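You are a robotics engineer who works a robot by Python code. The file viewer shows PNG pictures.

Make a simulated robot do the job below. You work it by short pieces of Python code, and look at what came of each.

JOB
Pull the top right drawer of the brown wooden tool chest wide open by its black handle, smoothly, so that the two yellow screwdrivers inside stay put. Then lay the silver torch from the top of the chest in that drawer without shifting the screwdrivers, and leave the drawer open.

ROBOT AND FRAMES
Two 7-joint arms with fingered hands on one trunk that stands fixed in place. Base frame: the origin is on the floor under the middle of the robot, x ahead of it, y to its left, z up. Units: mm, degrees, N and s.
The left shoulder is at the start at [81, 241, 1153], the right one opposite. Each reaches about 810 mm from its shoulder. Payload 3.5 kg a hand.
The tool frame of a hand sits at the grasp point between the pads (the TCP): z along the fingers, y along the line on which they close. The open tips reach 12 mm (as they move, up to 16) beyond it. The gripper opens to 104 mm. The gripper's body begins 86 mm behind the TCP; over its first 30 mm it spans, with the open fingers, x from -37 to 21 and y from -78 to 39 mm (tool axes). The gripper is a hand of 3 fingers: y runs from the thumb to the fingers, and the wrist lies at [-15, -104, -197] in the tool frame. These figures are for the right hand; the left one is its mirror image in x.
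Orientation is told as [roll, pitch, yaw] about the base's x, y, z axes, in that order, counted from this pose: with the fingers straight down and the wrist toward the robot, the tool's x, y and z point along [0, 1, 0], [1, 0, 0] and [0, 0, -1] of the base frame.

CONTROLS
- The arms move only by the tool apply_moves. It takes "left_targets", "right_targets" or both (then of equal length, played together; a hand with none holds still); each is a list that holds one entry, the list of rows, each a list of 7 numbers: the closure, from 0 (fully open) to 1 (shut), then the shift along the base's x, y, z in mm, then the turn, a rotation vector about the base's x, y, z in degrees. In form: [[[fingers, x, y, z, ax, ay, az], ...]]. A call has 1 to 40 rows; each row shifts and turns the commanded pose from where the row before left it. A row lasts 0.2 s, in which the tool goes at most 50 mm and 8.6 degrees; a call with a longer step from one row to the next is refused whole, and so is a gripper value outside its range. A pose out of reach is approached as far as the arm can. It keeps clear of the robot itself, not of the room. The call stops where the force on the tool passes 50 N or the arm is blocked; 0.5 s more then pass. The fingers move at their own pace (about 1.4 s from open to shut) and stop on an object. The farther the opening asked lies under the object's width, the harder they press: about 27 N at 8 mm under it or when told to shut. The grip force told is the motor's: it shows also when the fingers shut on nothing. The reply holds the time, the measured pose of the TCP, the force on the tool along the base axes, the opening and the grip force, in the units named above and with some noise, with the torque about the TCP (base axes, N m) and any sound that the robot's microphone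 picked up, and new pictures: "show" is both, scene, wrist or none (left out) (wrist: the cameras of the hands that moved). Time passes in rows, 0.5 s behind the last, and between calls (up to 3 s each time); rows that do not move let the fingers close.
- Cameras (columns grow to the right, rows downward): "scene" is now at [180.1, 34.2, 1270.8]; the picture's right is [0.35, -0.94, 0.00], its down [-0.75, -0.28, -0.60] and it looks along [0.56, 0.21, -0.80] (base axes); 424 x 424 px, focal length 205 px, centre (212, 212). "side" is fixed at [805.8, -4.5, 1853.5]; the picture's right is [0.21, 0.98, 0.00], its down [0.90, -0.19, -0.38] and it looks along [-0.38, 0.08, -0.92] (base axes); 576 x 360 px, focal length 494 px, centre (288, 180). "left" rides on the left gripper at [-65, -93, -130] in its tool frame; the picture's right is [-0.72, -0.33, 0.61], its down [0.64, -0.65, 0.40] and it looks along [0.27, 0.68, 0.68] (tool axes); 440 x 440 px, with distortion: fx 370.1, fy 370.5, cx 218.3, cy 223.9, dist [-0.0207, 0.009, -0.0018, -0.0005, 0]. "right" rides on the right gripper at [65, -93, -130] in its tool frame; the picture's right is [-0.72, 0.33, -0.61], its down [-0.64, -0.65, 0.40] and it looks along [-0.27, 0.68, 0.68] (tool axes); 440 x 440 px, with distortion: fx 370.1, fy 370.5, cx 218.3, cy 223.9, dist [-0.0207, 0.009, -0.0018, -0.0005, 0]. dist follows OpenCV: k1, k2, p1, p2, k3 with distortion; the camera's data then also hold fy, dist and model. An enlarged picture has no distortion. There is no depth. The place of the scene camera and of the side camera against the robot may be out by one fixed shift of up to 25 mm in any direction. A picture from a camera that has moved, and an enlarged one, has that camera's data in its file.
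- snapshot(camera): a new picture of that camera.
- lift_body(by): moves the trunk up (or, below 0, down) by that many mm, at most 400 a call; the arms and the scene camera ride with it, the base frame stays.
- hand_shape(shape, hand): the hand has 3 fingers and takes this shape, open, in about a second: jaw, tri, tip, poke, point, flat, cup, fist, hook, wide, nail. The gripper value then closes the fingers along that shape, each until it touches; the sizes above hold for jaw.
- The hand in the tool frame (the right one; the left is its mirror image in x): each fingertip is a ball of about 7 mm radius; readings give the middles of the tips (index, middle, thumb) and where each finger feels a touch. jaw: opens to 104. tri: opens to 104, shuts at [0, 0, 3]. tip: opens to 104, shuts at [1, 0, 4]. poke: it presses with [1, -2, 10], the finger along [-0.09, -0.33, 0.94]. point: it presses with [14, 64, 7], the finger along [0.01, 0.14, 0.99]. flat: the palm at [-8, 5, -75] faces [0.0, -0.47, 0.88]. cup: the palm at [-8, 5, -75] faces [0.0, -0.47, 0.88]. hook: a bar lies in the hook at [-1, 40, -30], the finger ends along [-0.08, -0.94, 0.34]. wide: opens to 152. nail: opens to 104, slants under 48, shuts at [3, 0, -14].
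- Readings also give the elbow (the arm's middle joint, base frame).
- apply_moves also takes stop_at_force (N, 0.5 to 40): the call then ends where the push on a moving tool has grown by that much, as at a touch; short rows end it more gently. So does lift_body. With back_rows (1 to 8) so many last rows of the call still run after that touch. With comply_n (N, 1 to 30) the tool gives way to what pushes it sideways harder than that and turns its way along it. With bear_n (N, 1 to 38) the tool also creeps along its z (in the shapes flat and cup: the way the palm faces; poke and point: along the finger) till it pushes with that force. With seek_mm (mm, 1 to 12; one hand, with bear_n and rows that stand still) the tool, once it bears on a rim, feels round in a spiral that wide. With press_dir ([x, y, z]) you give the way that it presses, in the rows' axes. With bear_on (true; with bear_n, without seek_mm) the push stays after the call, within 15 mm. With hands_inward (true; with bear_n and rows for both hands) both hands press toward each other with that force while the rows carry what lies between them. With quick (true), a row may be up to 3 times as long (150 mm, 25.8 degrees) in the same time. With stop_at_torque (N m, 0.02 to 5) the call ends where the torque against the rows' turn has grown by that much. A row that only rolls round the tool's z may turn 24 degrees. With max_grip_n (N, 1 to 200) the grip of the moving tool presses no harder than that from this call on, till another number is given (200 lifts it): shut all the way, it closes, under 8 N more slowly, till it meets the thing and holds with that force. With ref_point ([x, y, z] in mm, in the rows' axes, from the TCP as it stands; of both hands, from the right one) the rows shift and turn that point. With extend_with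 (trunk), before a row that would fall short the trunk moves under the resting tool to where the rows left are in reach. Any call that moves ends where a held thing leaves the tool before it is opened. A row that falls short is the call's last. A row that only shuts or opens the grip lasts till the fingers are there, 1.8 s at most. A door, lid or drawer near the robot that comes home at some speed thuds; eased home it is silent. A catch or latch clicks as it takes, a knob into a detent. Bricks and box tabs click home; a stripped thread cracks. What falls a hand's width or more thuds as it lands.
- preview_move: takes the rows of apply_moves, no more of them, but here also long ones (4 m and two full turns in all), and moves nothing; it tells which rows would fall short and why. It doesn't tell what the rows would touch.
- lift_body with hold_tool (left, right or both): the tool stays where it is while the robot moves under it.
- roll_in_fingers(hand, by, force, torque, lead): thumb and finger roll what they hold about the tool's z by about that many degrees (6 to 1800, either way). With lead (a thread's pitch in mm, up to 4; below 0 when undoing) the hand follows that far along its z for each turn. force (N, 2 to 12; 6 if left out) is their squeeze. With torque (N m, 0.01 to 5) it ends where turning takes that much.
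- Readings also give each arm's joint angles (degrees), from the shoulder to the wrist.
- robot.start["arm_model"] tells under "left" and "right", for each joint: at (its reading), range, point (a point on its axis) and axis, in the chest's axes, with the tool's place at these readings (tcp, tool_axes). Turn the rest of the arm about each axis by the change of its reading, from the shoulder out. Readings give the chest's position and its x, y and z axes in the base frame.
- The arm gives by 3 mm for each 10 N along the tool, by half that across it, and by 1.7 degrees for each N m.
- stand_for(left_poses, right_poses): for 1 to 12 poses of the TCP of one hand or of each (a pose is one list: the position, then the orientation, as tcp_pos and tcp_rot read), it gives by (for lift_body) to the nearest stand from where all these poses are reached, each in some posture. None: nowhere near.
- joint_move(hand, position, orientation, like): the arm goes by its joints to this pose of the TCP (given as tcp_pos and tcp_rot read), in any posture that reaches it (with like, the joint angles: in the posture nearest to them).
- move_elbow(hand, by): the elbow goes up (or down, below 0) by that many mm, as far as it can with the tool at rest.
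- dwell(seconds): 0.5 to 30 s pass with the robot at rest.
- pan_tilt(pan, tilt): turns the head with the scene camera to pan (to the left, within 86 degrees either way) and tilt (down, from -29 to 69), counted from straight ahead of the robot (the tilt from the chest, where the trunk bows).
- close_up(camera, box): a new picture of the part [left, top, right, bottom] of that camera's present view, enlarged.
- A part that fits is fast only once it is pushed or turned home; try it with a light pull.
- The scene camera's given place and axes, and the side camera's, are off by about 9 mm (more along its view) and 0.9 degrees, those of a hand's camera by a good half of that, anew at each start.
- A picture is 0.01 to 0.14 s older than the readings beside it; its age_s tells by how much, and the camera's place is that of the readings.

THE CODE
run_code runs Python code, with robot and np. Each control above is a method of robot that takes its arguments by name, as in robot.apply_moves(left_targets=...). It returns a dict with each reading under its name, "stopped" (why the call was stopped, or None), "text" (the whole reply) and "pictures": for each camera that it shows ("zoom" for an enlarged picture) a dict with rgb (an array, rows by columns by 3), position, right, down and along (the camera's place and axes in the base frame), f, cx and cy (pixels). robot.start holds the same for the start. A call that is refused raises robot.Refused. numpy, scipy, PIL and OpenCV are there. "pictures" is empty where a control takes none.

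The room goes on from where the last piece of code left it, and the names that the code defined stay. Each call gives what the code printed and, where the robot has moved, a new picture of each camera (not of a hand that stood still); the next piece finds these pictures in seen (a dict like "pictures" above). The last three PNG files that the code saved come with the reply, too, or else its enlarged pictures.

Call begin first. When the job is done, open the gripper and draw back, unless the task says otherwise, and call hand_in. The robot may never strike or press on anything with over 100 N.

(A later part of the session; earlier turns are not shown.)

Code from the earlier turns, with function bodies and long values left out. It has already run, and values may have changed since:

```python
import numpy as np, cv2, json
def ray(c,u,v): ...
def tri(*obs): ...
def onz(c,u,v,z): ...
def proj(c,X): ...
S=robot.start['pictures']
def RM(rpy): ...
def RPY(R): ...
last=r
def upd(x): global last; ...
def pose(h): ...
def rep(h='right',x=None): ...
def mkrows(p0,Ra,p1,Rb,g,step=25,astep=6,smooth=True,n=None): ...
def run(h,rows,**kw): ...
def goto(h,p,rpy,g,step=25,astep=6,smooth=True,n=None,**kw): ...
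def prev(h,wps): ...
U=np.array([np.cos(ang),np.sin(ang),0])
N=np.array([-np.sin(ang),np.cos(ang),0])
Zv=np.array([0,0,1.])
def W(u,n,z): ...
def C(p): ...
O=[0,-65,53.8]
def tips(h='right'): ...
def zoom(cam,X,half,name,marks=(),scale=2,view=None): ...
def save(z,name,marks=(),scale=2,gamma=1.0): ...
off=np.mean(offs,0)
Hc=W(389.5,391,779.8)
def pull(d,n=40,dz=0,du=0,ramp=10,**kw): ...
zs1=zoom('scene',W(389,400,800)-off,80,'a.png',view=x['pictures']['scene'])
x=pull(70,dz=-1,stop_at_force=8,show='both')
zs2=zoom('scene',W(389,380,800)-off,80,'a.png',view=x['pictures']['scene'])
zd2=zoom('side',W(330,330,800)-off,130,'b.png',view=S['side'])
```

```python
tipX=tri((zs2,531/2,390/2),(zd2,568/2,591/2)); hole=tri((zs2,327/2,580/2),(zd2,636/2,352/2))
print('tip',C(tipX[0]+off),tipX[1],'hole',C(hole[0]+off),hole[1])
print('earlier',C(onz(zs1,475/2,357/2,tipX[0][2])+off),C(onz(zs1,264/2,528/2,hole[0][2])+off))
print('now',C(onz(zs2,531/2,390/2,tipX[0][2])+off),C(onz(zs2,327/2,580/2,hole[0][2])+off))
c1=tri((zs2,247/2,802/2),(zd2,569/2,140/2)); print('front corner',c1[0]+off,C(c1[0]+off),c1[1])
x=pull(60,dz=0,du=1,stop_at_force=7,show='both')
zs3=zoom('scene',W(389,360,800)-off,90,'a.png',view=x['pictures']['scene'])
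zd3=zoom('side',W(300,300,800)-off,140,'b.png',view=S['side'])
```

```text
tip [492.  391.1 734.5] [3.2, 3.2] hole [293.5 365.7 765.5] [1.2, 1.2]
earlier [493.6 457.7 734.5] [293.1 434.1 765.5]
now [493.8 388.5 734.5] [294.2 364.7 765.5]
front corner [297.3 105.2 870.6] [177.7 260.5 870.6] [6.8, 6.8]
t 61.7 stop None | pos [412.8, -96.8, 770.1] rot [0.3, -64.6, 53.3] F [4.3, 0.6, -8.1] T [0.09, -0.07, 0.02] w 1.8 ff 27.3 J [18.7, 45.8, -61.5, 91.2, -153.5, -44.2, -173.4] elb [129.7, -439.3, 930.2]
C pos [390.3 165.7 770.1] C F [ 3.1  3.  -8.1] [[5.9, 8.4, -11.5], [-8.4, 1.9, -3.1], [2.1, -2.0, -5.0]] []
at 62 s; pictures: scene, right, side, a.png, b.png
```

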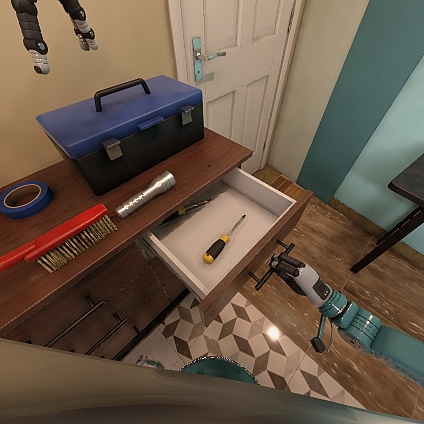

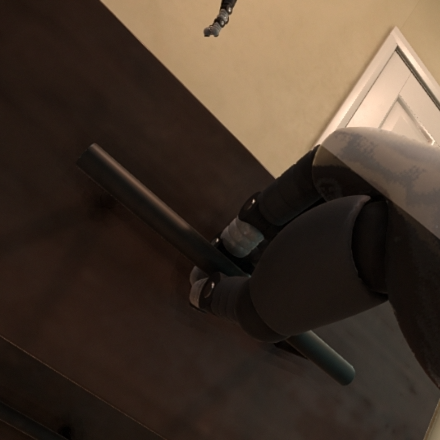

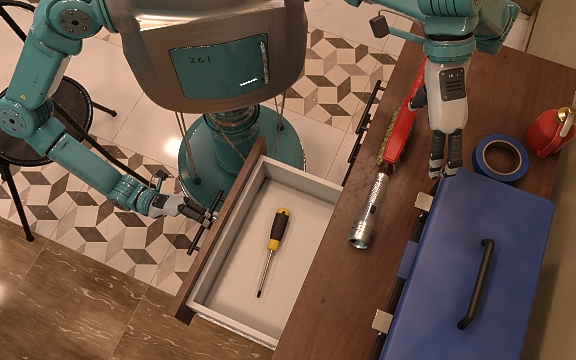

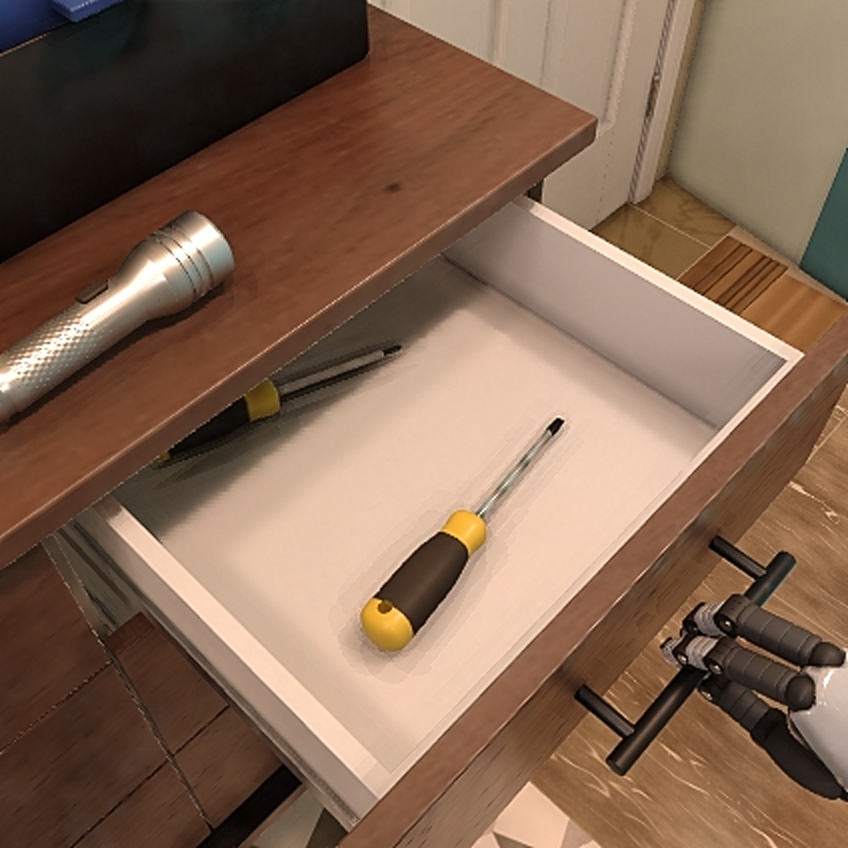

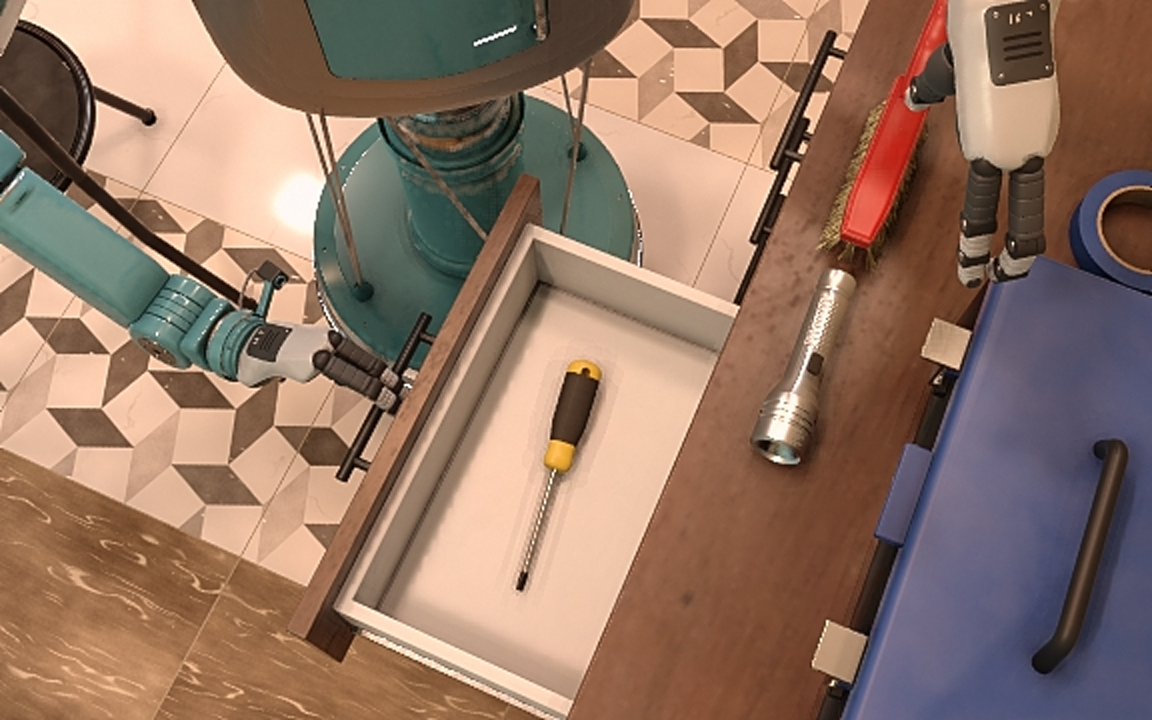

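```python
print('now',C(onz(zs3,560/2,420/2,tipX[0][2])+off),C(onz(zs3,385/2,607/2,hole[0][2])+off))
print('second',C(onz(zs3,402/2,347/2,tipX[0][2])+off),C(onz(zs3,263/2,399/2,tipX[0][2]+14)+off))
print(last['right_fingertips'])
x=pull(45,dz=-0.5,du=1.5,stop_at_force=7,show='both')
print(x['right_fingertips'])
zs4=zoom('scene',W(389,340,800)-off,95,'a.png',view=x['pictures']['scene'])
zd4=zoom('side',W(300,300,800)-off,140,'b.png',view=S['side'])
```

```text
now [494.3 328.3 734.5] [294.7 304.  765.5]
second [465.5 457.  734.5] [353.7 484.4 748.5]
[[5.8, 4.3, 1.2], [-10.1, 3.1, 0.0], [-0.1, -3.6, 1.7]]
t 69.9 stop None | pos [387.8, -131.5, 770.3] rot [0.4, -64.7, 53.3] F [3.2, 1.4, -6.8] T [0.1, -0.06, 0.05] w 1.3 ff 27.1 J [14.7, 51.4, -60.8, 92.9, -153.3, -49.2, -173.3] elb [113.7, -461.5, 947.3]
C pos [390.6 122.9 770.3] C F [ 1.8  3.  -6.8] [[6.3, 7.7, -12.3], [-8.2, 1.9, -3.0], [0.3, -1.4, -4.9]] []
[[5.8, 4.3, 1.2], [-10.8, 1.9, 0.9], [0.4, -4.4, 2.0]]
at 70 s; pictures: scene, right, side, a.png, b.png
```

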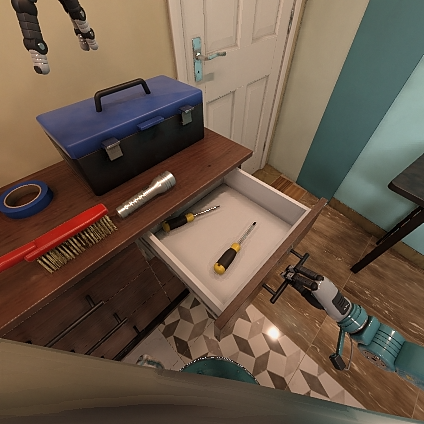

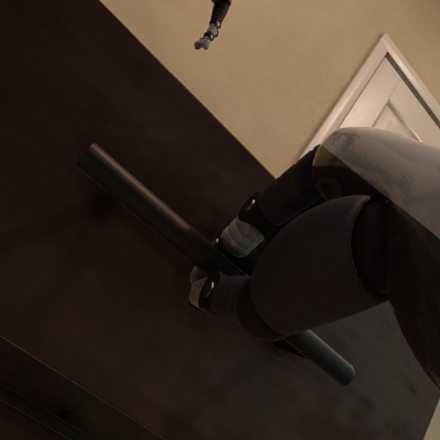

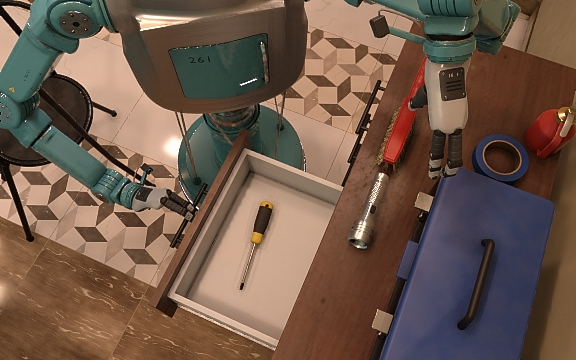

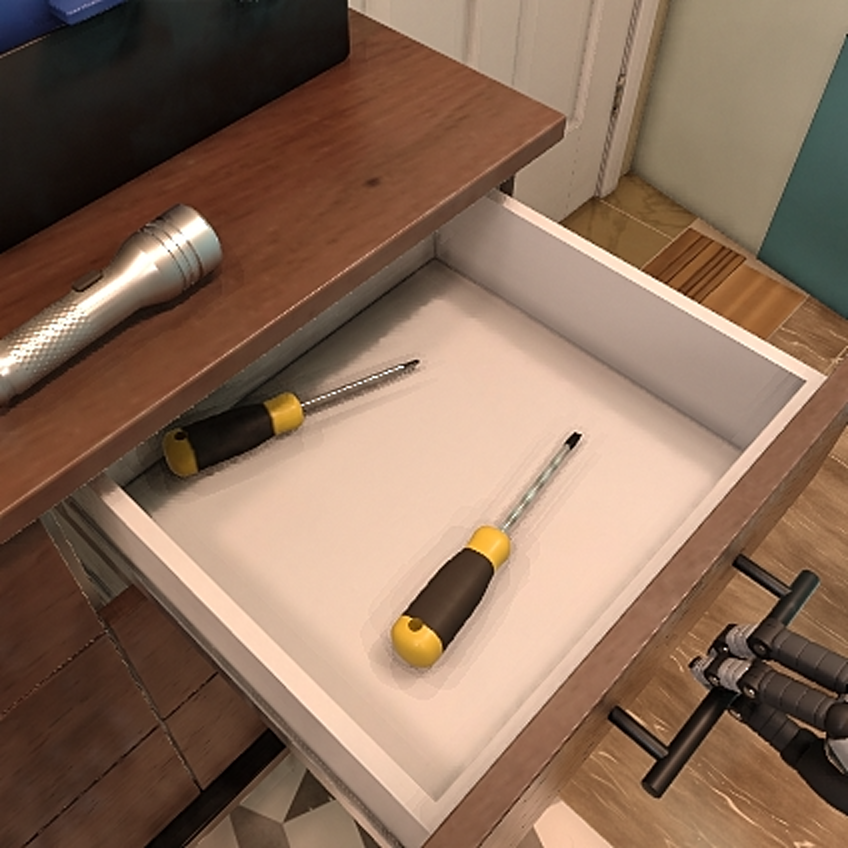

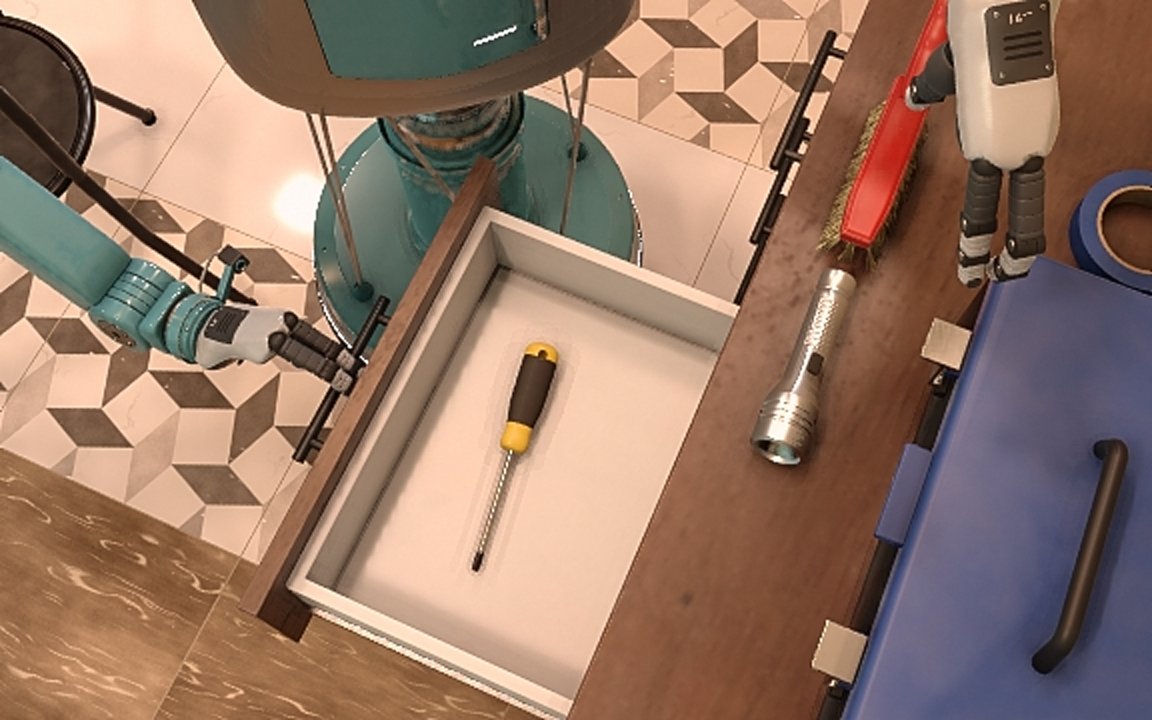

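```python
print('now',C(onz(zs4,578/2,434/2,tipX[0][2])+off),C(onz(zs4,415/2,625/2,hole[0][2])+off))
print('second',C(onz(zs4,420/2,362/2,tipX[0][2])+off),C(onz(zs4,286/2,412/2,tipX[0][2]+14)+off))
print('back corner',C(onz(zs4,436/2,259/2,tipX[0][2]-3)+off))
x=pull(25,dz=-0.5,du=0.5,stop_at_force=6,show='both')
print(x['right_fingertips'])
zs5=zoom('scene',W(389,340,800)-off,95,'a.png',view=x['pictures']['scene'])
zd5=zoom('side',W(300,300,800)-off,140,'b.png',view=S['side'])
```

```text
now [495.5 285.3 734.5] [294.5 261.7 765.5]
second [465.2 414.3 734.5] [354.3 444.4 748.5]
back corner [560.8 484.  731.5]
t 77.9 stop stopped in row 37 (right hand): the force on the tool changed by as much as was asked; the commanded pose now lies on the row's line, as far along as the tool got | pos [374.5, -149.2, 768.8] rot [0.4, -64.9, 53.1] F [2.0, 3.0, -0.9] T [0.03, -0.01, -0.03] w 0.8 ff 27.2 J [12.7, 53.7, -60.4, 92.7, -153.3, -52.6, -173.1] elb [103.1, -470.2, 955.0]
C pos [390.3 100.8 768.8] C F [-0.2  3.6 -0.9] [[5.8, 9.1, -11.6], None, [0.7, -1.4, -3.7]] []
[[4.5, 3.7, 3.7], [-10.8, 1.9, 0.9], [-1.4, -1.8, 0.6]]
at 78 s; pictures: scene, right, side, a.png, b.png
```

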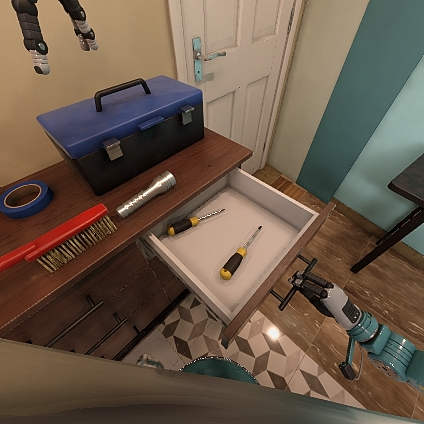

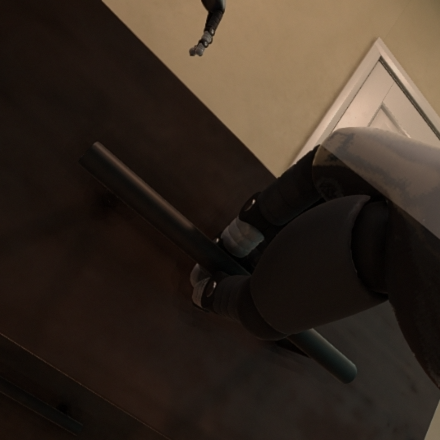

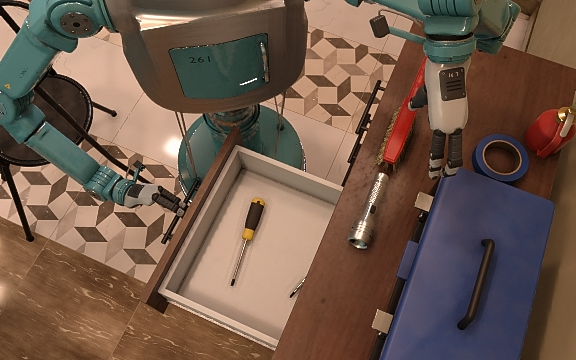

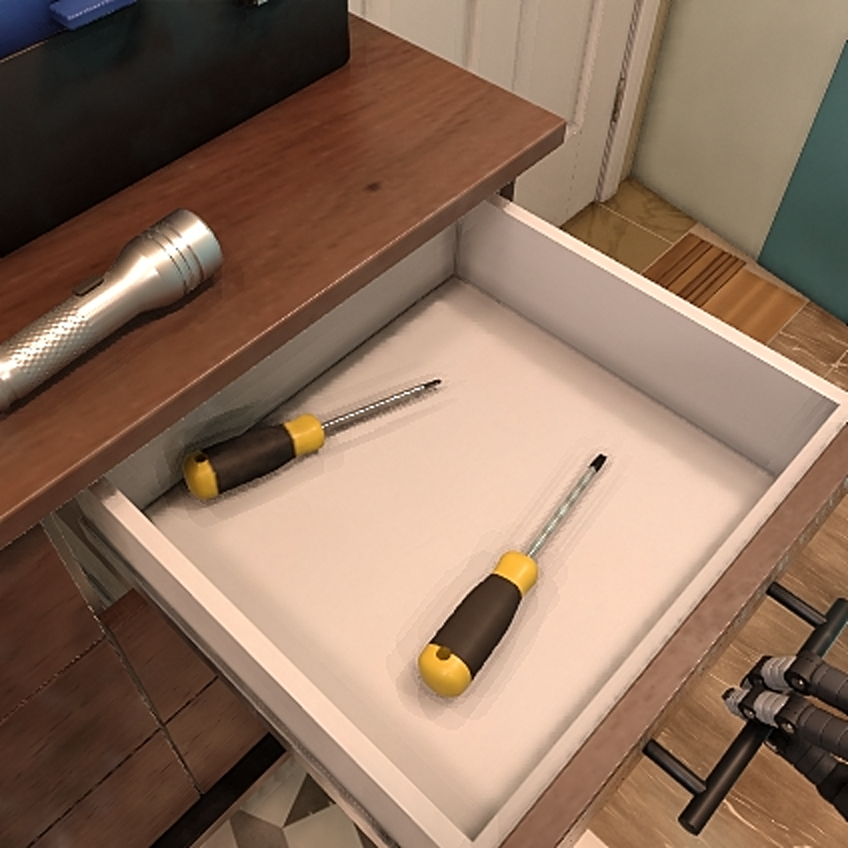

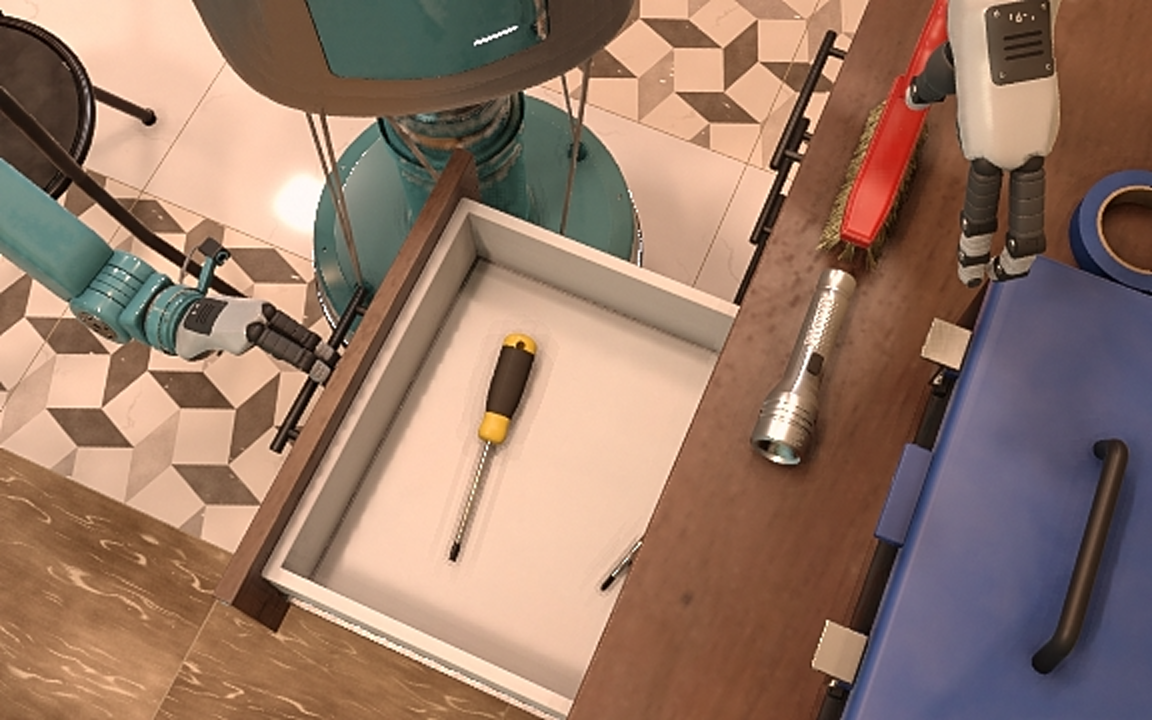

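```python
print('now',C(onz(zs5,604/2,456/2,tipX[0][2])+off),C(onz(zs5,443/2,653/2,hole[0][2])+off))
print('second',C(onz(zs5,441/2,381/2,tipX[0][2])+off),C(onz(zs5,305/2,435/2,tipX[0][2]+14)+off))
x=pull(12,n=24,ramp=6,stop_at_force=6,show='both')
print(x['right_fingertips'])
zd6=zoom('side',W(200,150,800)-off,70,'b.png',view=S['side'])
```

```text
now [496.1 262.6 734.5] [295.1 240.  765.5]
second [465.8 393.1 734.5] [352.6 422.6 748.5]
t 80.0 stop stopped in row 8 (right hand): the force on the tool changed by as much as was asked; the commanded pose now lies on the row's line, as far along as the tool got | pos [374.7, -148.9, 768.7] rot [0.4, -64.8, 53.1] F [-0.1, 1.9, -0.7] T [0.08, 0.0, -0.05] w 0.8 ff 26.7 J [12.7, 53.7, -60.4, 92.7, -153.3, -52.5, -173.1] elb [109.5, -472.6, 956.7]
C pos [390.3 101.1 768.7] C F [-1.2  1.5 -0.7] [[6.7, 9.1, -12.1], None, None] []
[[4.5, 3.7, 3.7], [-10.8, 1.9, 0.9], [-1.4, -1.8, 0.6]]
at 80 s; pictures: scene, side, b.png
```

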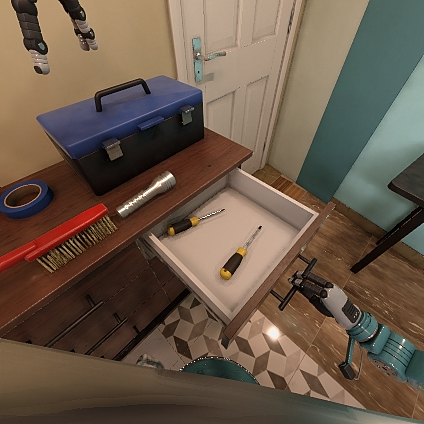

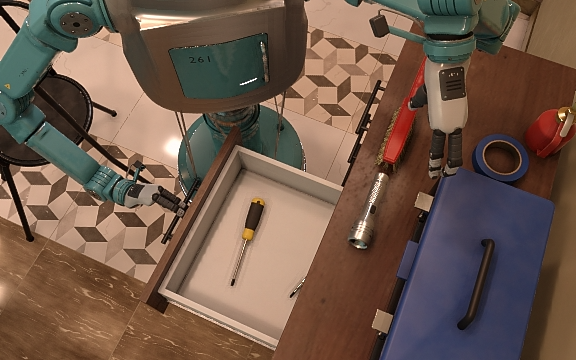

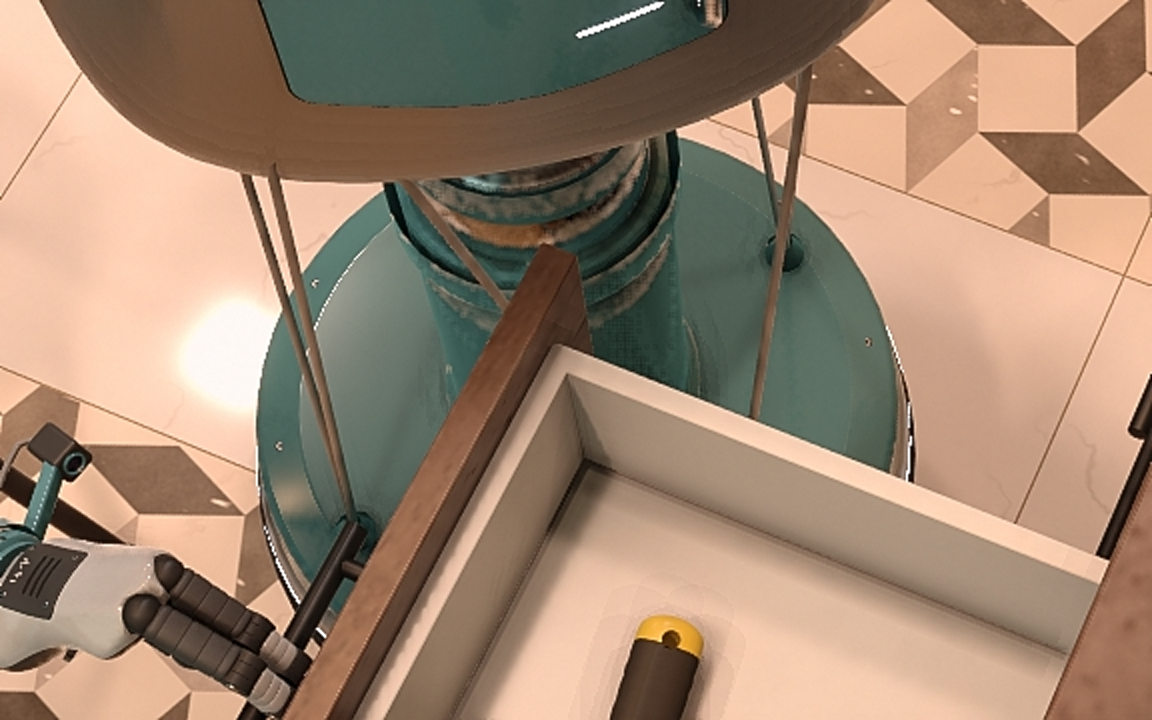

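```python
rows=[[g,0,0,0,0,0,0] for g in [0.97,0.94,0.91,0.88,0.85,0.82,0.78,0.74,0.7,0.66,0.66]]
x=run('right',rows); print(x['right_fingertips'],x.get('right_touch'))
p,R=pose('right')
x=goto('right',p-45*R[:,2],None,0.66,step=5,stop_at_force=5,show='both')
print(C(x['right_tcp_pos']))
zs6=zoom('scene',W(389,340,800)-off,95,'a.png',view=x['pictures']['scene'])
zd6=zoom('side',W(300,300,800)-off,140,'b.png',view=S['side'])
```

```text
t 83.2 stop None | pos [373.8, -149.9, 769.7] rot [0.2, -64.8, 53.3] F [-0.2, -0.5, 0.7] T [-0.01, -0.02, 0.02] w 35.9 ff 0.0 J [12.7, 54.1, -60.2, 93.2, -153.2, -52.3, -173.1] elb [106.8, -470.3, 958.5]
[[6.2, 25.0, 3.7], [-11.2, 24.5, 4.8], [0.5, -24.9, 3.1]] None
t 86.4 stop None | pos [350.1, -184.4, 789.1] rot [0.2, -64.8, 53.2] F [0.6, 0.3, 0.4] T [0.01, -0.01, 0.0] w 35.9 ff 0.0 J [6.5, 61.3, -56.5, 98.2, -152.3, -55.5, -173.3] elb [86.9, -495.2, 986.1]
[391.4  58.  789.1]
at 86 s; pictures: scene, right, side, a.png, b.png
```

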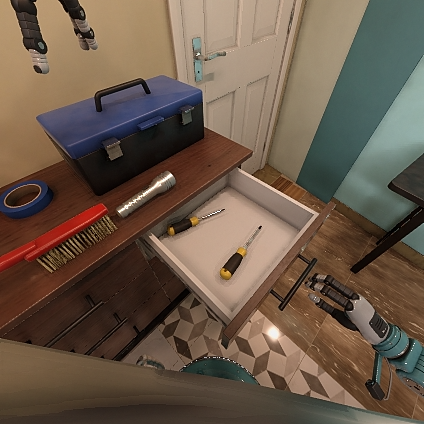

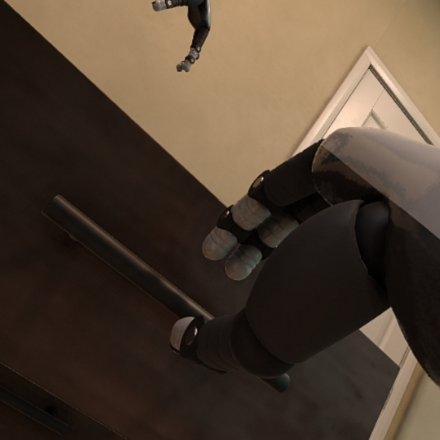

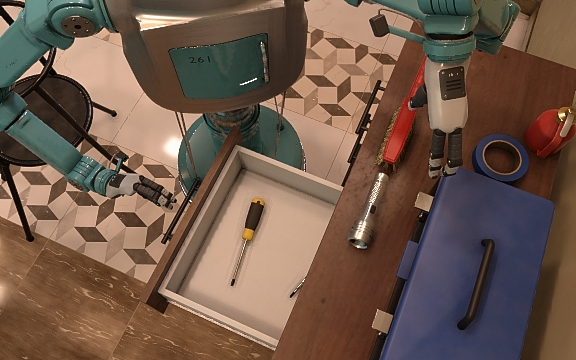

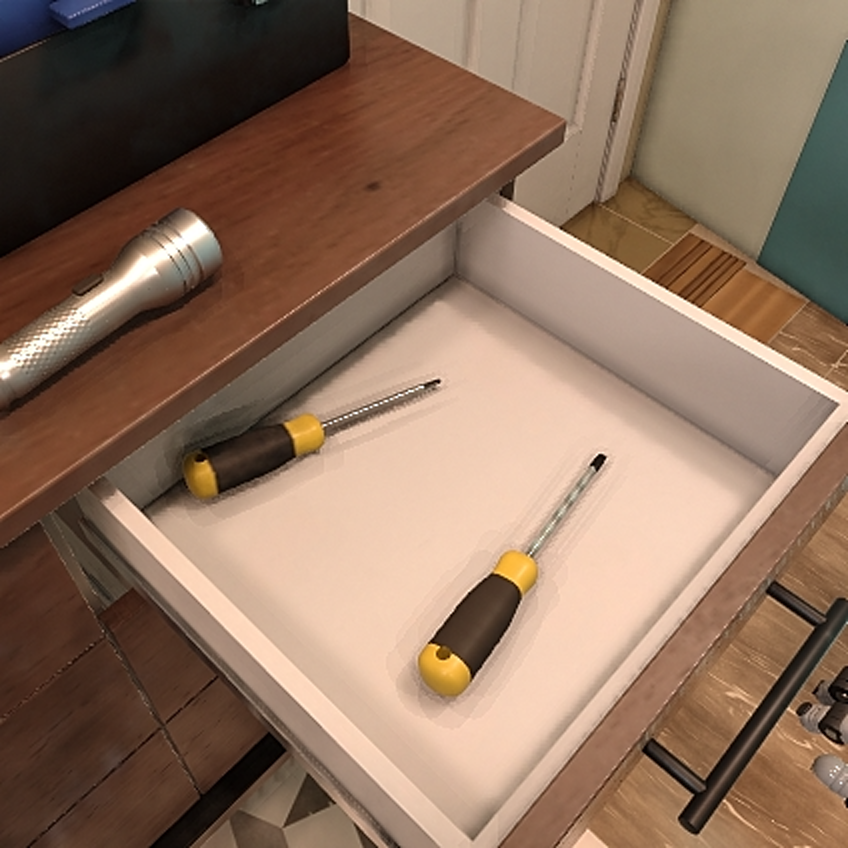

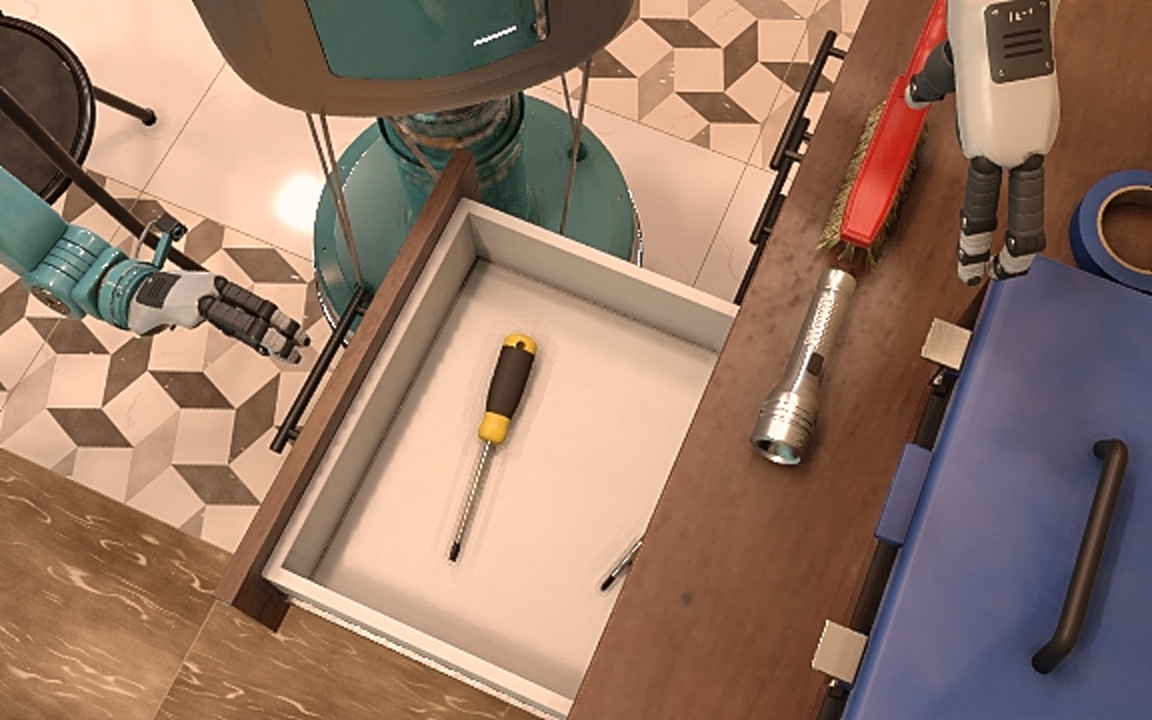

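```python
Tm=W(256,484,902)
ts=zoom('scene',Tm-off,42,'a.png',view=seen['scene'])
td=zoom('side',Tm-off,48,'b.png',view=S['side'])
for pit in (0,-10,-20):
    o=[0,pit,55.8]
    print('pitch',pit)
    prev('right',[(W(391,58,1000),O),(W(380,250,1000),o),(W(250,484,980),o),(W(250,484,900),o),(W(250,484,960),o),(W(370,330,960),o),(W(370,330,748),o)])
```

```text
pitch 0
right hand would fall short: row 2, 3 (row 2: joint 4 at its end (1 is at the shoulder); short by 160.0 mm and 55.0 degrees; another posture of the arm reaches the last pose; with extend_with the robot looks for a place from which the rows are in reach)
right fingertips at the last pose, as now bent (base frame): [[502.0, 73.0, 744.0], [516.0, 63.0, 744.0], [479.0, 28.0, 745.0]]
pitch -10
right hand would fall short: row 2 (row 2: joint 4 at its end (1 is at the shoulder); short by 155.0 mm and 44.0 degrees; another posture of the arm reaches the last pose; with extend_with the robot looks for a place from which the rows are in reach)
right fingertips at the last pose, as now bent (base frame): [[502.0, 73.0, 749.0], [517.0, 64.0, 749.0], [480.0, 29.0, 741.0]]
pitch -20
right hand would fall short: row 2 (row 2: joint 4 at its end (1 is at the shoulder); short by 138.0 mm and 33.0 degrees; another posture of the arm reaches the last pose; with extend_with the robot looks for a place from which the rows are in reach)
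right fingertips at the last pose, as now bent (base frame): [[502.0, 73.0, 753.0], [516.0, 63.0, 753.0], [481.0, 30.0, 737.0]]
at 86 s; pictures: scene, side, a.png, b.png
```

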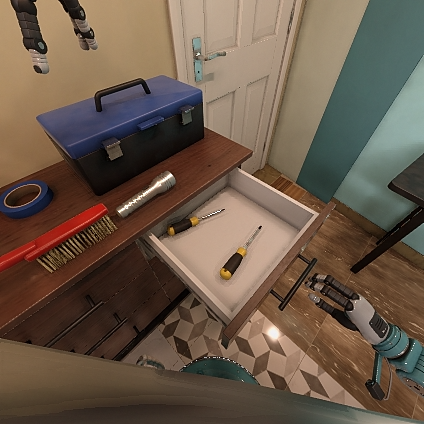

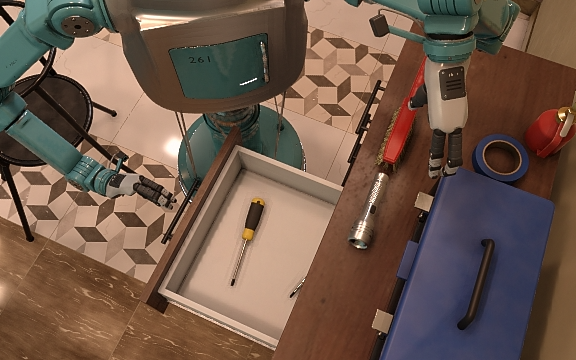

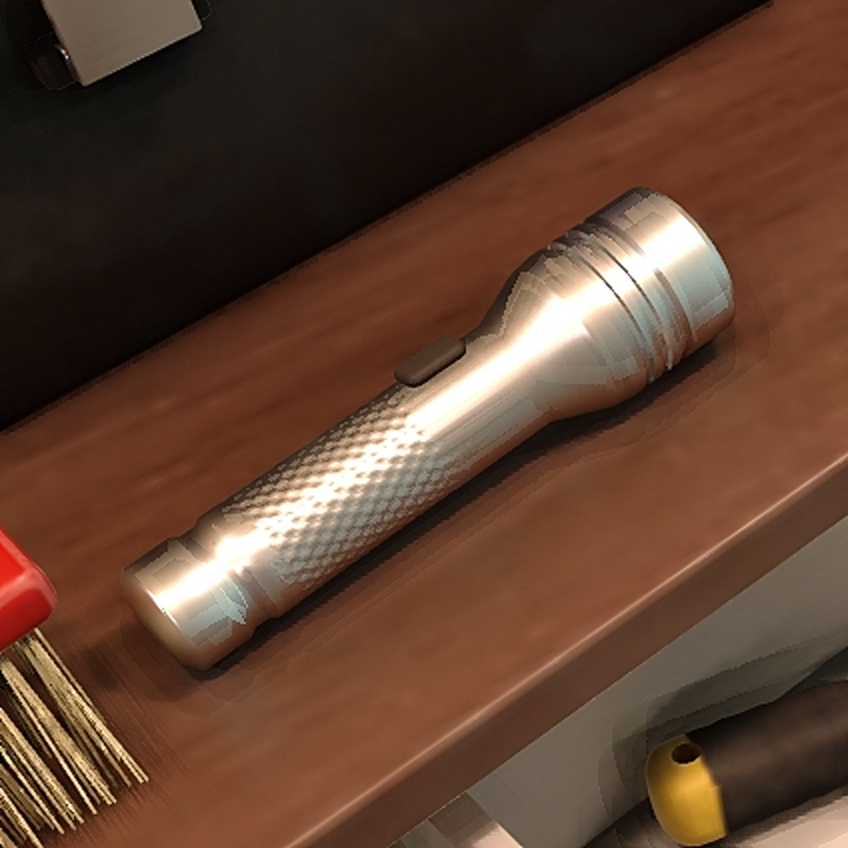

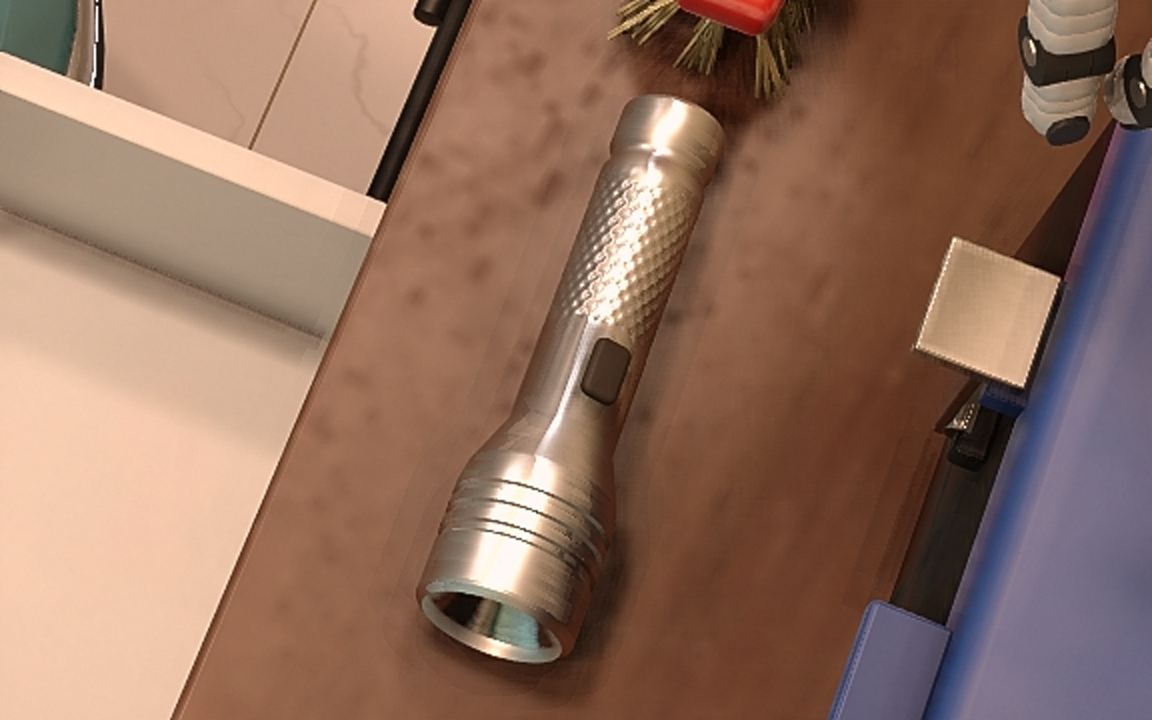

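```python
tl=tri((ts,163/2,620/2),(td,668/2,117/2)); hd=tri((ts,688/2,245/2),(td,491/2,622/2)); sw=tri((ts,430/2,358/2),(td,606/2,371/2))
for nme,q in (('tail',tl),('head',hd),('switch',sw)): print(nme,C(q[0]+off),q[1])
for pit in (0,-10):
    o=[0,pit,55.8]
    print('pitch',pit)
    prev('right',[(W(420,58,860),O),(W(450,70,960),O),(W(450,250,990),[0,-55,53.8]),(W(400,380,990),[0,-30,55]),(W(300,450,980),o),(W(250,484,960),o),(W(250,484,900),o),(W(250,484,950),o),(W(330,400,950),o),(W(370,330,920),o),(W(370,330,748),o)])
prev('left',[([420,440,1191],[0,0,0])])
```

```text
tail [177.7 479.3 901.6] [1.7, 1.7]
head [338.  485.7 909.4] [2.7, 2.7]
switch [262.9 489.2 918.9] [2.0, 2.0]
pitch 0
every row is in reach
right fingertips at the last pose, as now bent (base frame): [[502.0, 73.0, 744.0], [516.0, 63.0, 744.0], [479.0, 28.0, 745.0]]
pitch -10
every row is in reach
right fingertips at the last pose, as now bent (base frame): [[502.0, 73.0, 749.0], [516.0, 64.0, 749.0], [479.0, 29.0, 741.0]]
every row is in reach
left fingertips at the last pose, as now bent (base frame): [[477.0, 435.0, 1189.0], [478.0, 452.0, 1188.0], [360.0, 441.0, 1190.0]]
at 86 s; pictures: scene, side
```

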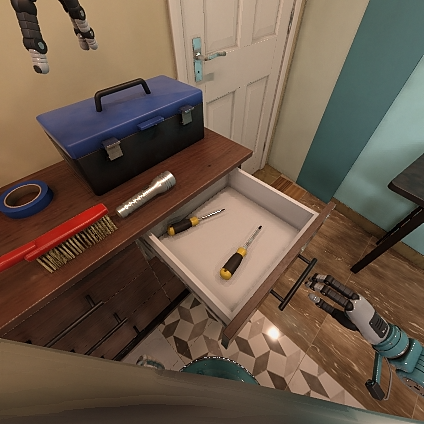

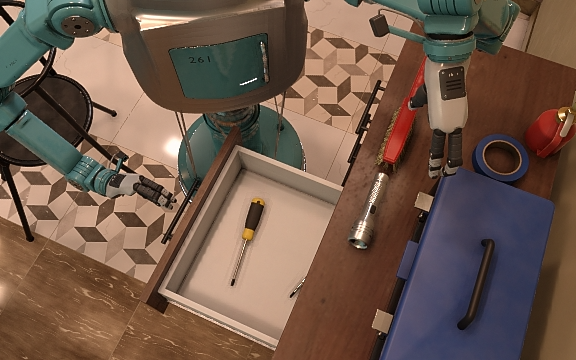

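```python
goto('left',[430,430,1200],[0,0,0],0,step=25)
goto('right',W(420,58,860),O,0.5,step=20)
goto('right',W(450,70,965),O,0.5,step=25)
goto('right',W(450,250,995),[0,-55,53.8],0.5,step=25)
x=goto('right',W(400,380,995),[0,-30,55],0.5,step=25,astep=5,show='both')
Q5=x['pictures']['right']
Tl=tl[0]+off; Hd=hd[0]+off; Sw=sw[0]+off
save(Q5,'a.png',[Tl,Hd,Sw],gamma=0.8)
```

```text
t 88.9 stop None | pos [427.9, 430.7, 1201.3] rot [0.0, 0.0, 0.1] F [0.3, 0.8, 0.0] T [-0.03, 0.02, 0.01] w 103.6 ff 0.0 J [106.9, 77.7, -46.9, 104.5, 87.5, -105.0, 24.3] elb [160.5, 529.6, 1186.6]
t 90.4 stop None | pos [371.4, -199.6, 861.4] rot [0.3, -64.7, 53.1] F [-0.5, -1.1, 0.1] T [0.02, -0.04, 0.02] w 51.4 ff 0.0 J [5.3, 71.2, -49.6, 110.0, -146.9, -50.2, -170.7] elb [89.0, -516.5, 1038.9]
t 92.3 stop None | pos [404.7, -210.0, 963.0] rot [-0.4, -64.9, 54.2] F [1.4, 0.3, -0.9] T [-0.03, 0.0, 0.03] w 51.4 ff 0.1 J [8.8, 84.7, -41.4, 122.5, -135.9, -44.2, -166.9] elb [100.2, -537.2, 1108.9]
t 95.0 stop None | pos [512.5, -61.7, 994.8] rot [0.2, -55.1, 54.3] F [-0.4, 0.1, 0.0] T [-0.01, 0.0, -0.01] w 51.4 ff 0.1 J [48.9, 53.5, -56.0, 119.5, -146.3, 3.3, -152.5] elb [217.4, -466.6, 1013.4]
t 97.1 stop None | pos [546.8, 66.2, 994.9] rot [-0.2, -29.9, 54.8] F [1.1, 0.2, 0.0] T [-0.02, 0.01, 0.0] w 51.4 ff 0.1 J [75.6, 25.5, -67.7, 105.6, -134.1, 43.0, -153.6] elb [341.1, -346.8, 1044.7]
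at 97 s; pictures: scene, right, left, side, a.png
```

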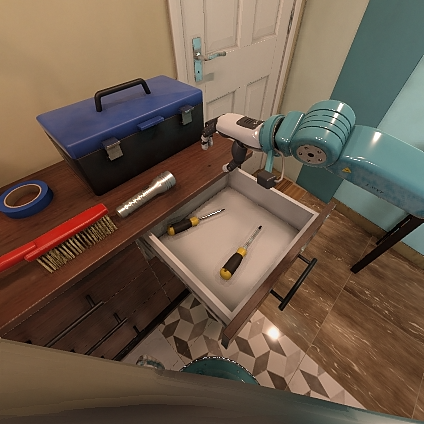

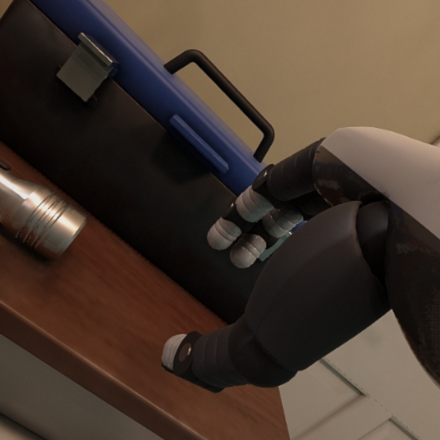

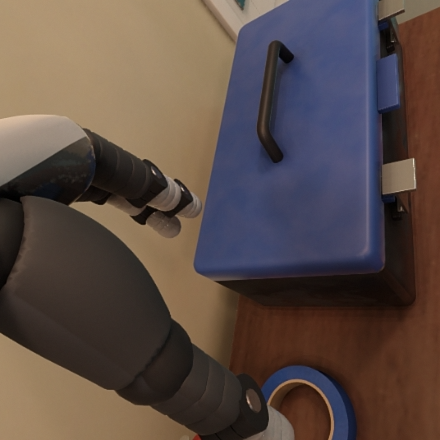

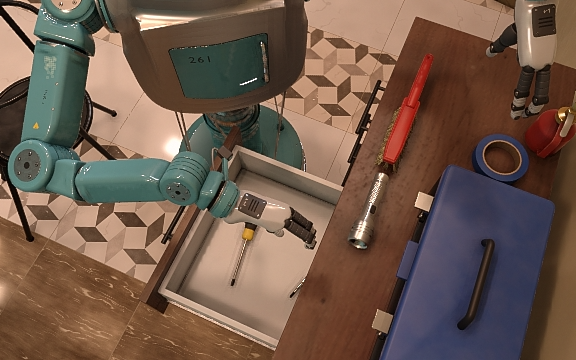

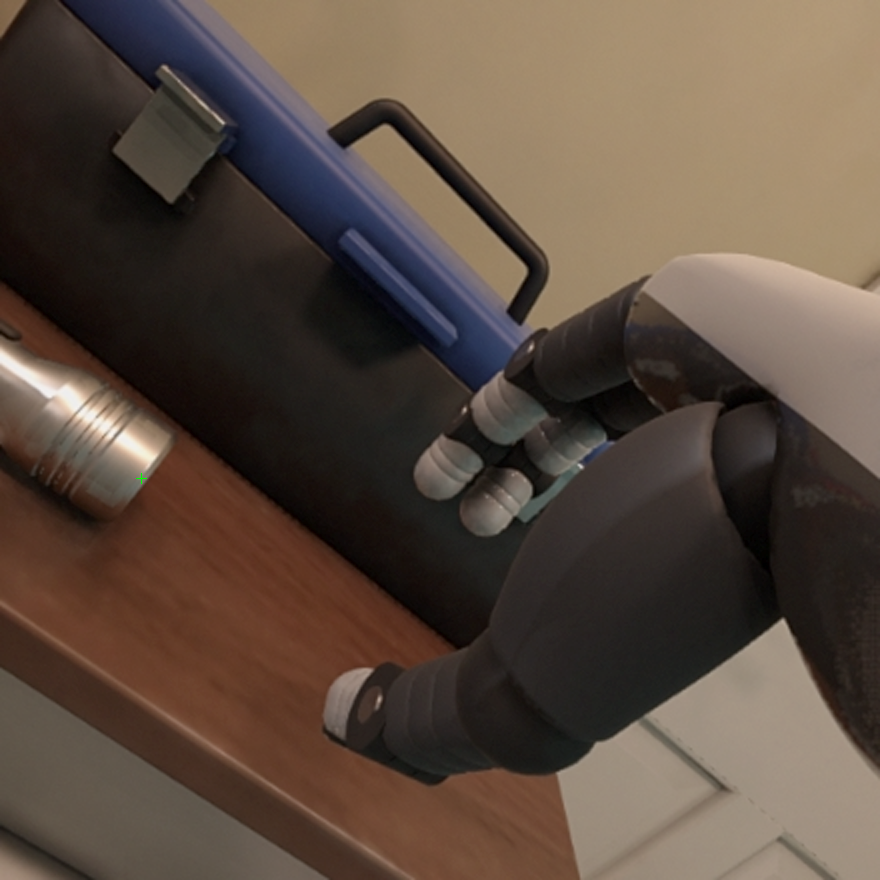

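```python
OG=[0,-4,56]
goto('right',W(300,450,985),OG,0.45,step=20,astep=5)
x=goto('right',W(251,481,950),OG,0.45,step=15,show='both')
Q6=x['pictures']['right']; T=tips()
G=W(251,482.3,905.2)
save(Q6,'a.png',[Tl,Hd,Sw,G]+T,gamma=0.8)
ts2=zoom('scene',W(251,482,930)-off,55,'b.png',[t-off for t in T]+[G-off],view=x['pictures']['scene'])
td2=zoom('side',W(251,482,930)-off,48,'c.png',[t-off for t in T]+[G-off],view=S['side'])
print([C(t) for t in T])
```

```text
t 99.5 stop None | pos [507.6, 187.6, 985.5] rot [-0.1, -4.4, 56.2] F [-0.8, 0.1, 0.4] T [-0.02, -0.01, -0.01] w 56.0 ff 0.0 J [96.4, -4.8, -81.7, 76.2, -113.8, 60.1, -152.0] elb [379.4, -186.6, 1138.0]
t 101.2 stop None | pos [485.9, 240.6, 950.9] rot [0.3, -4.1, 56.0] F [0.6, 0.2, 0.2] T [0.01, 0.02, -0.02] w 56.0 ff 0.1 J [98.1, -14.4, -91.5, 67.4, -112.0, 52.0, -146.6] elb [363.6, -139.8, 1148.4]
[array([242.2, 516.7, 949.5]), array([260.1, 516.4, 949.4]), array([251.4, 444.7, 945.4])]
at 101 s; pictures: scene, right, side, a.png, b.png, c.png
```

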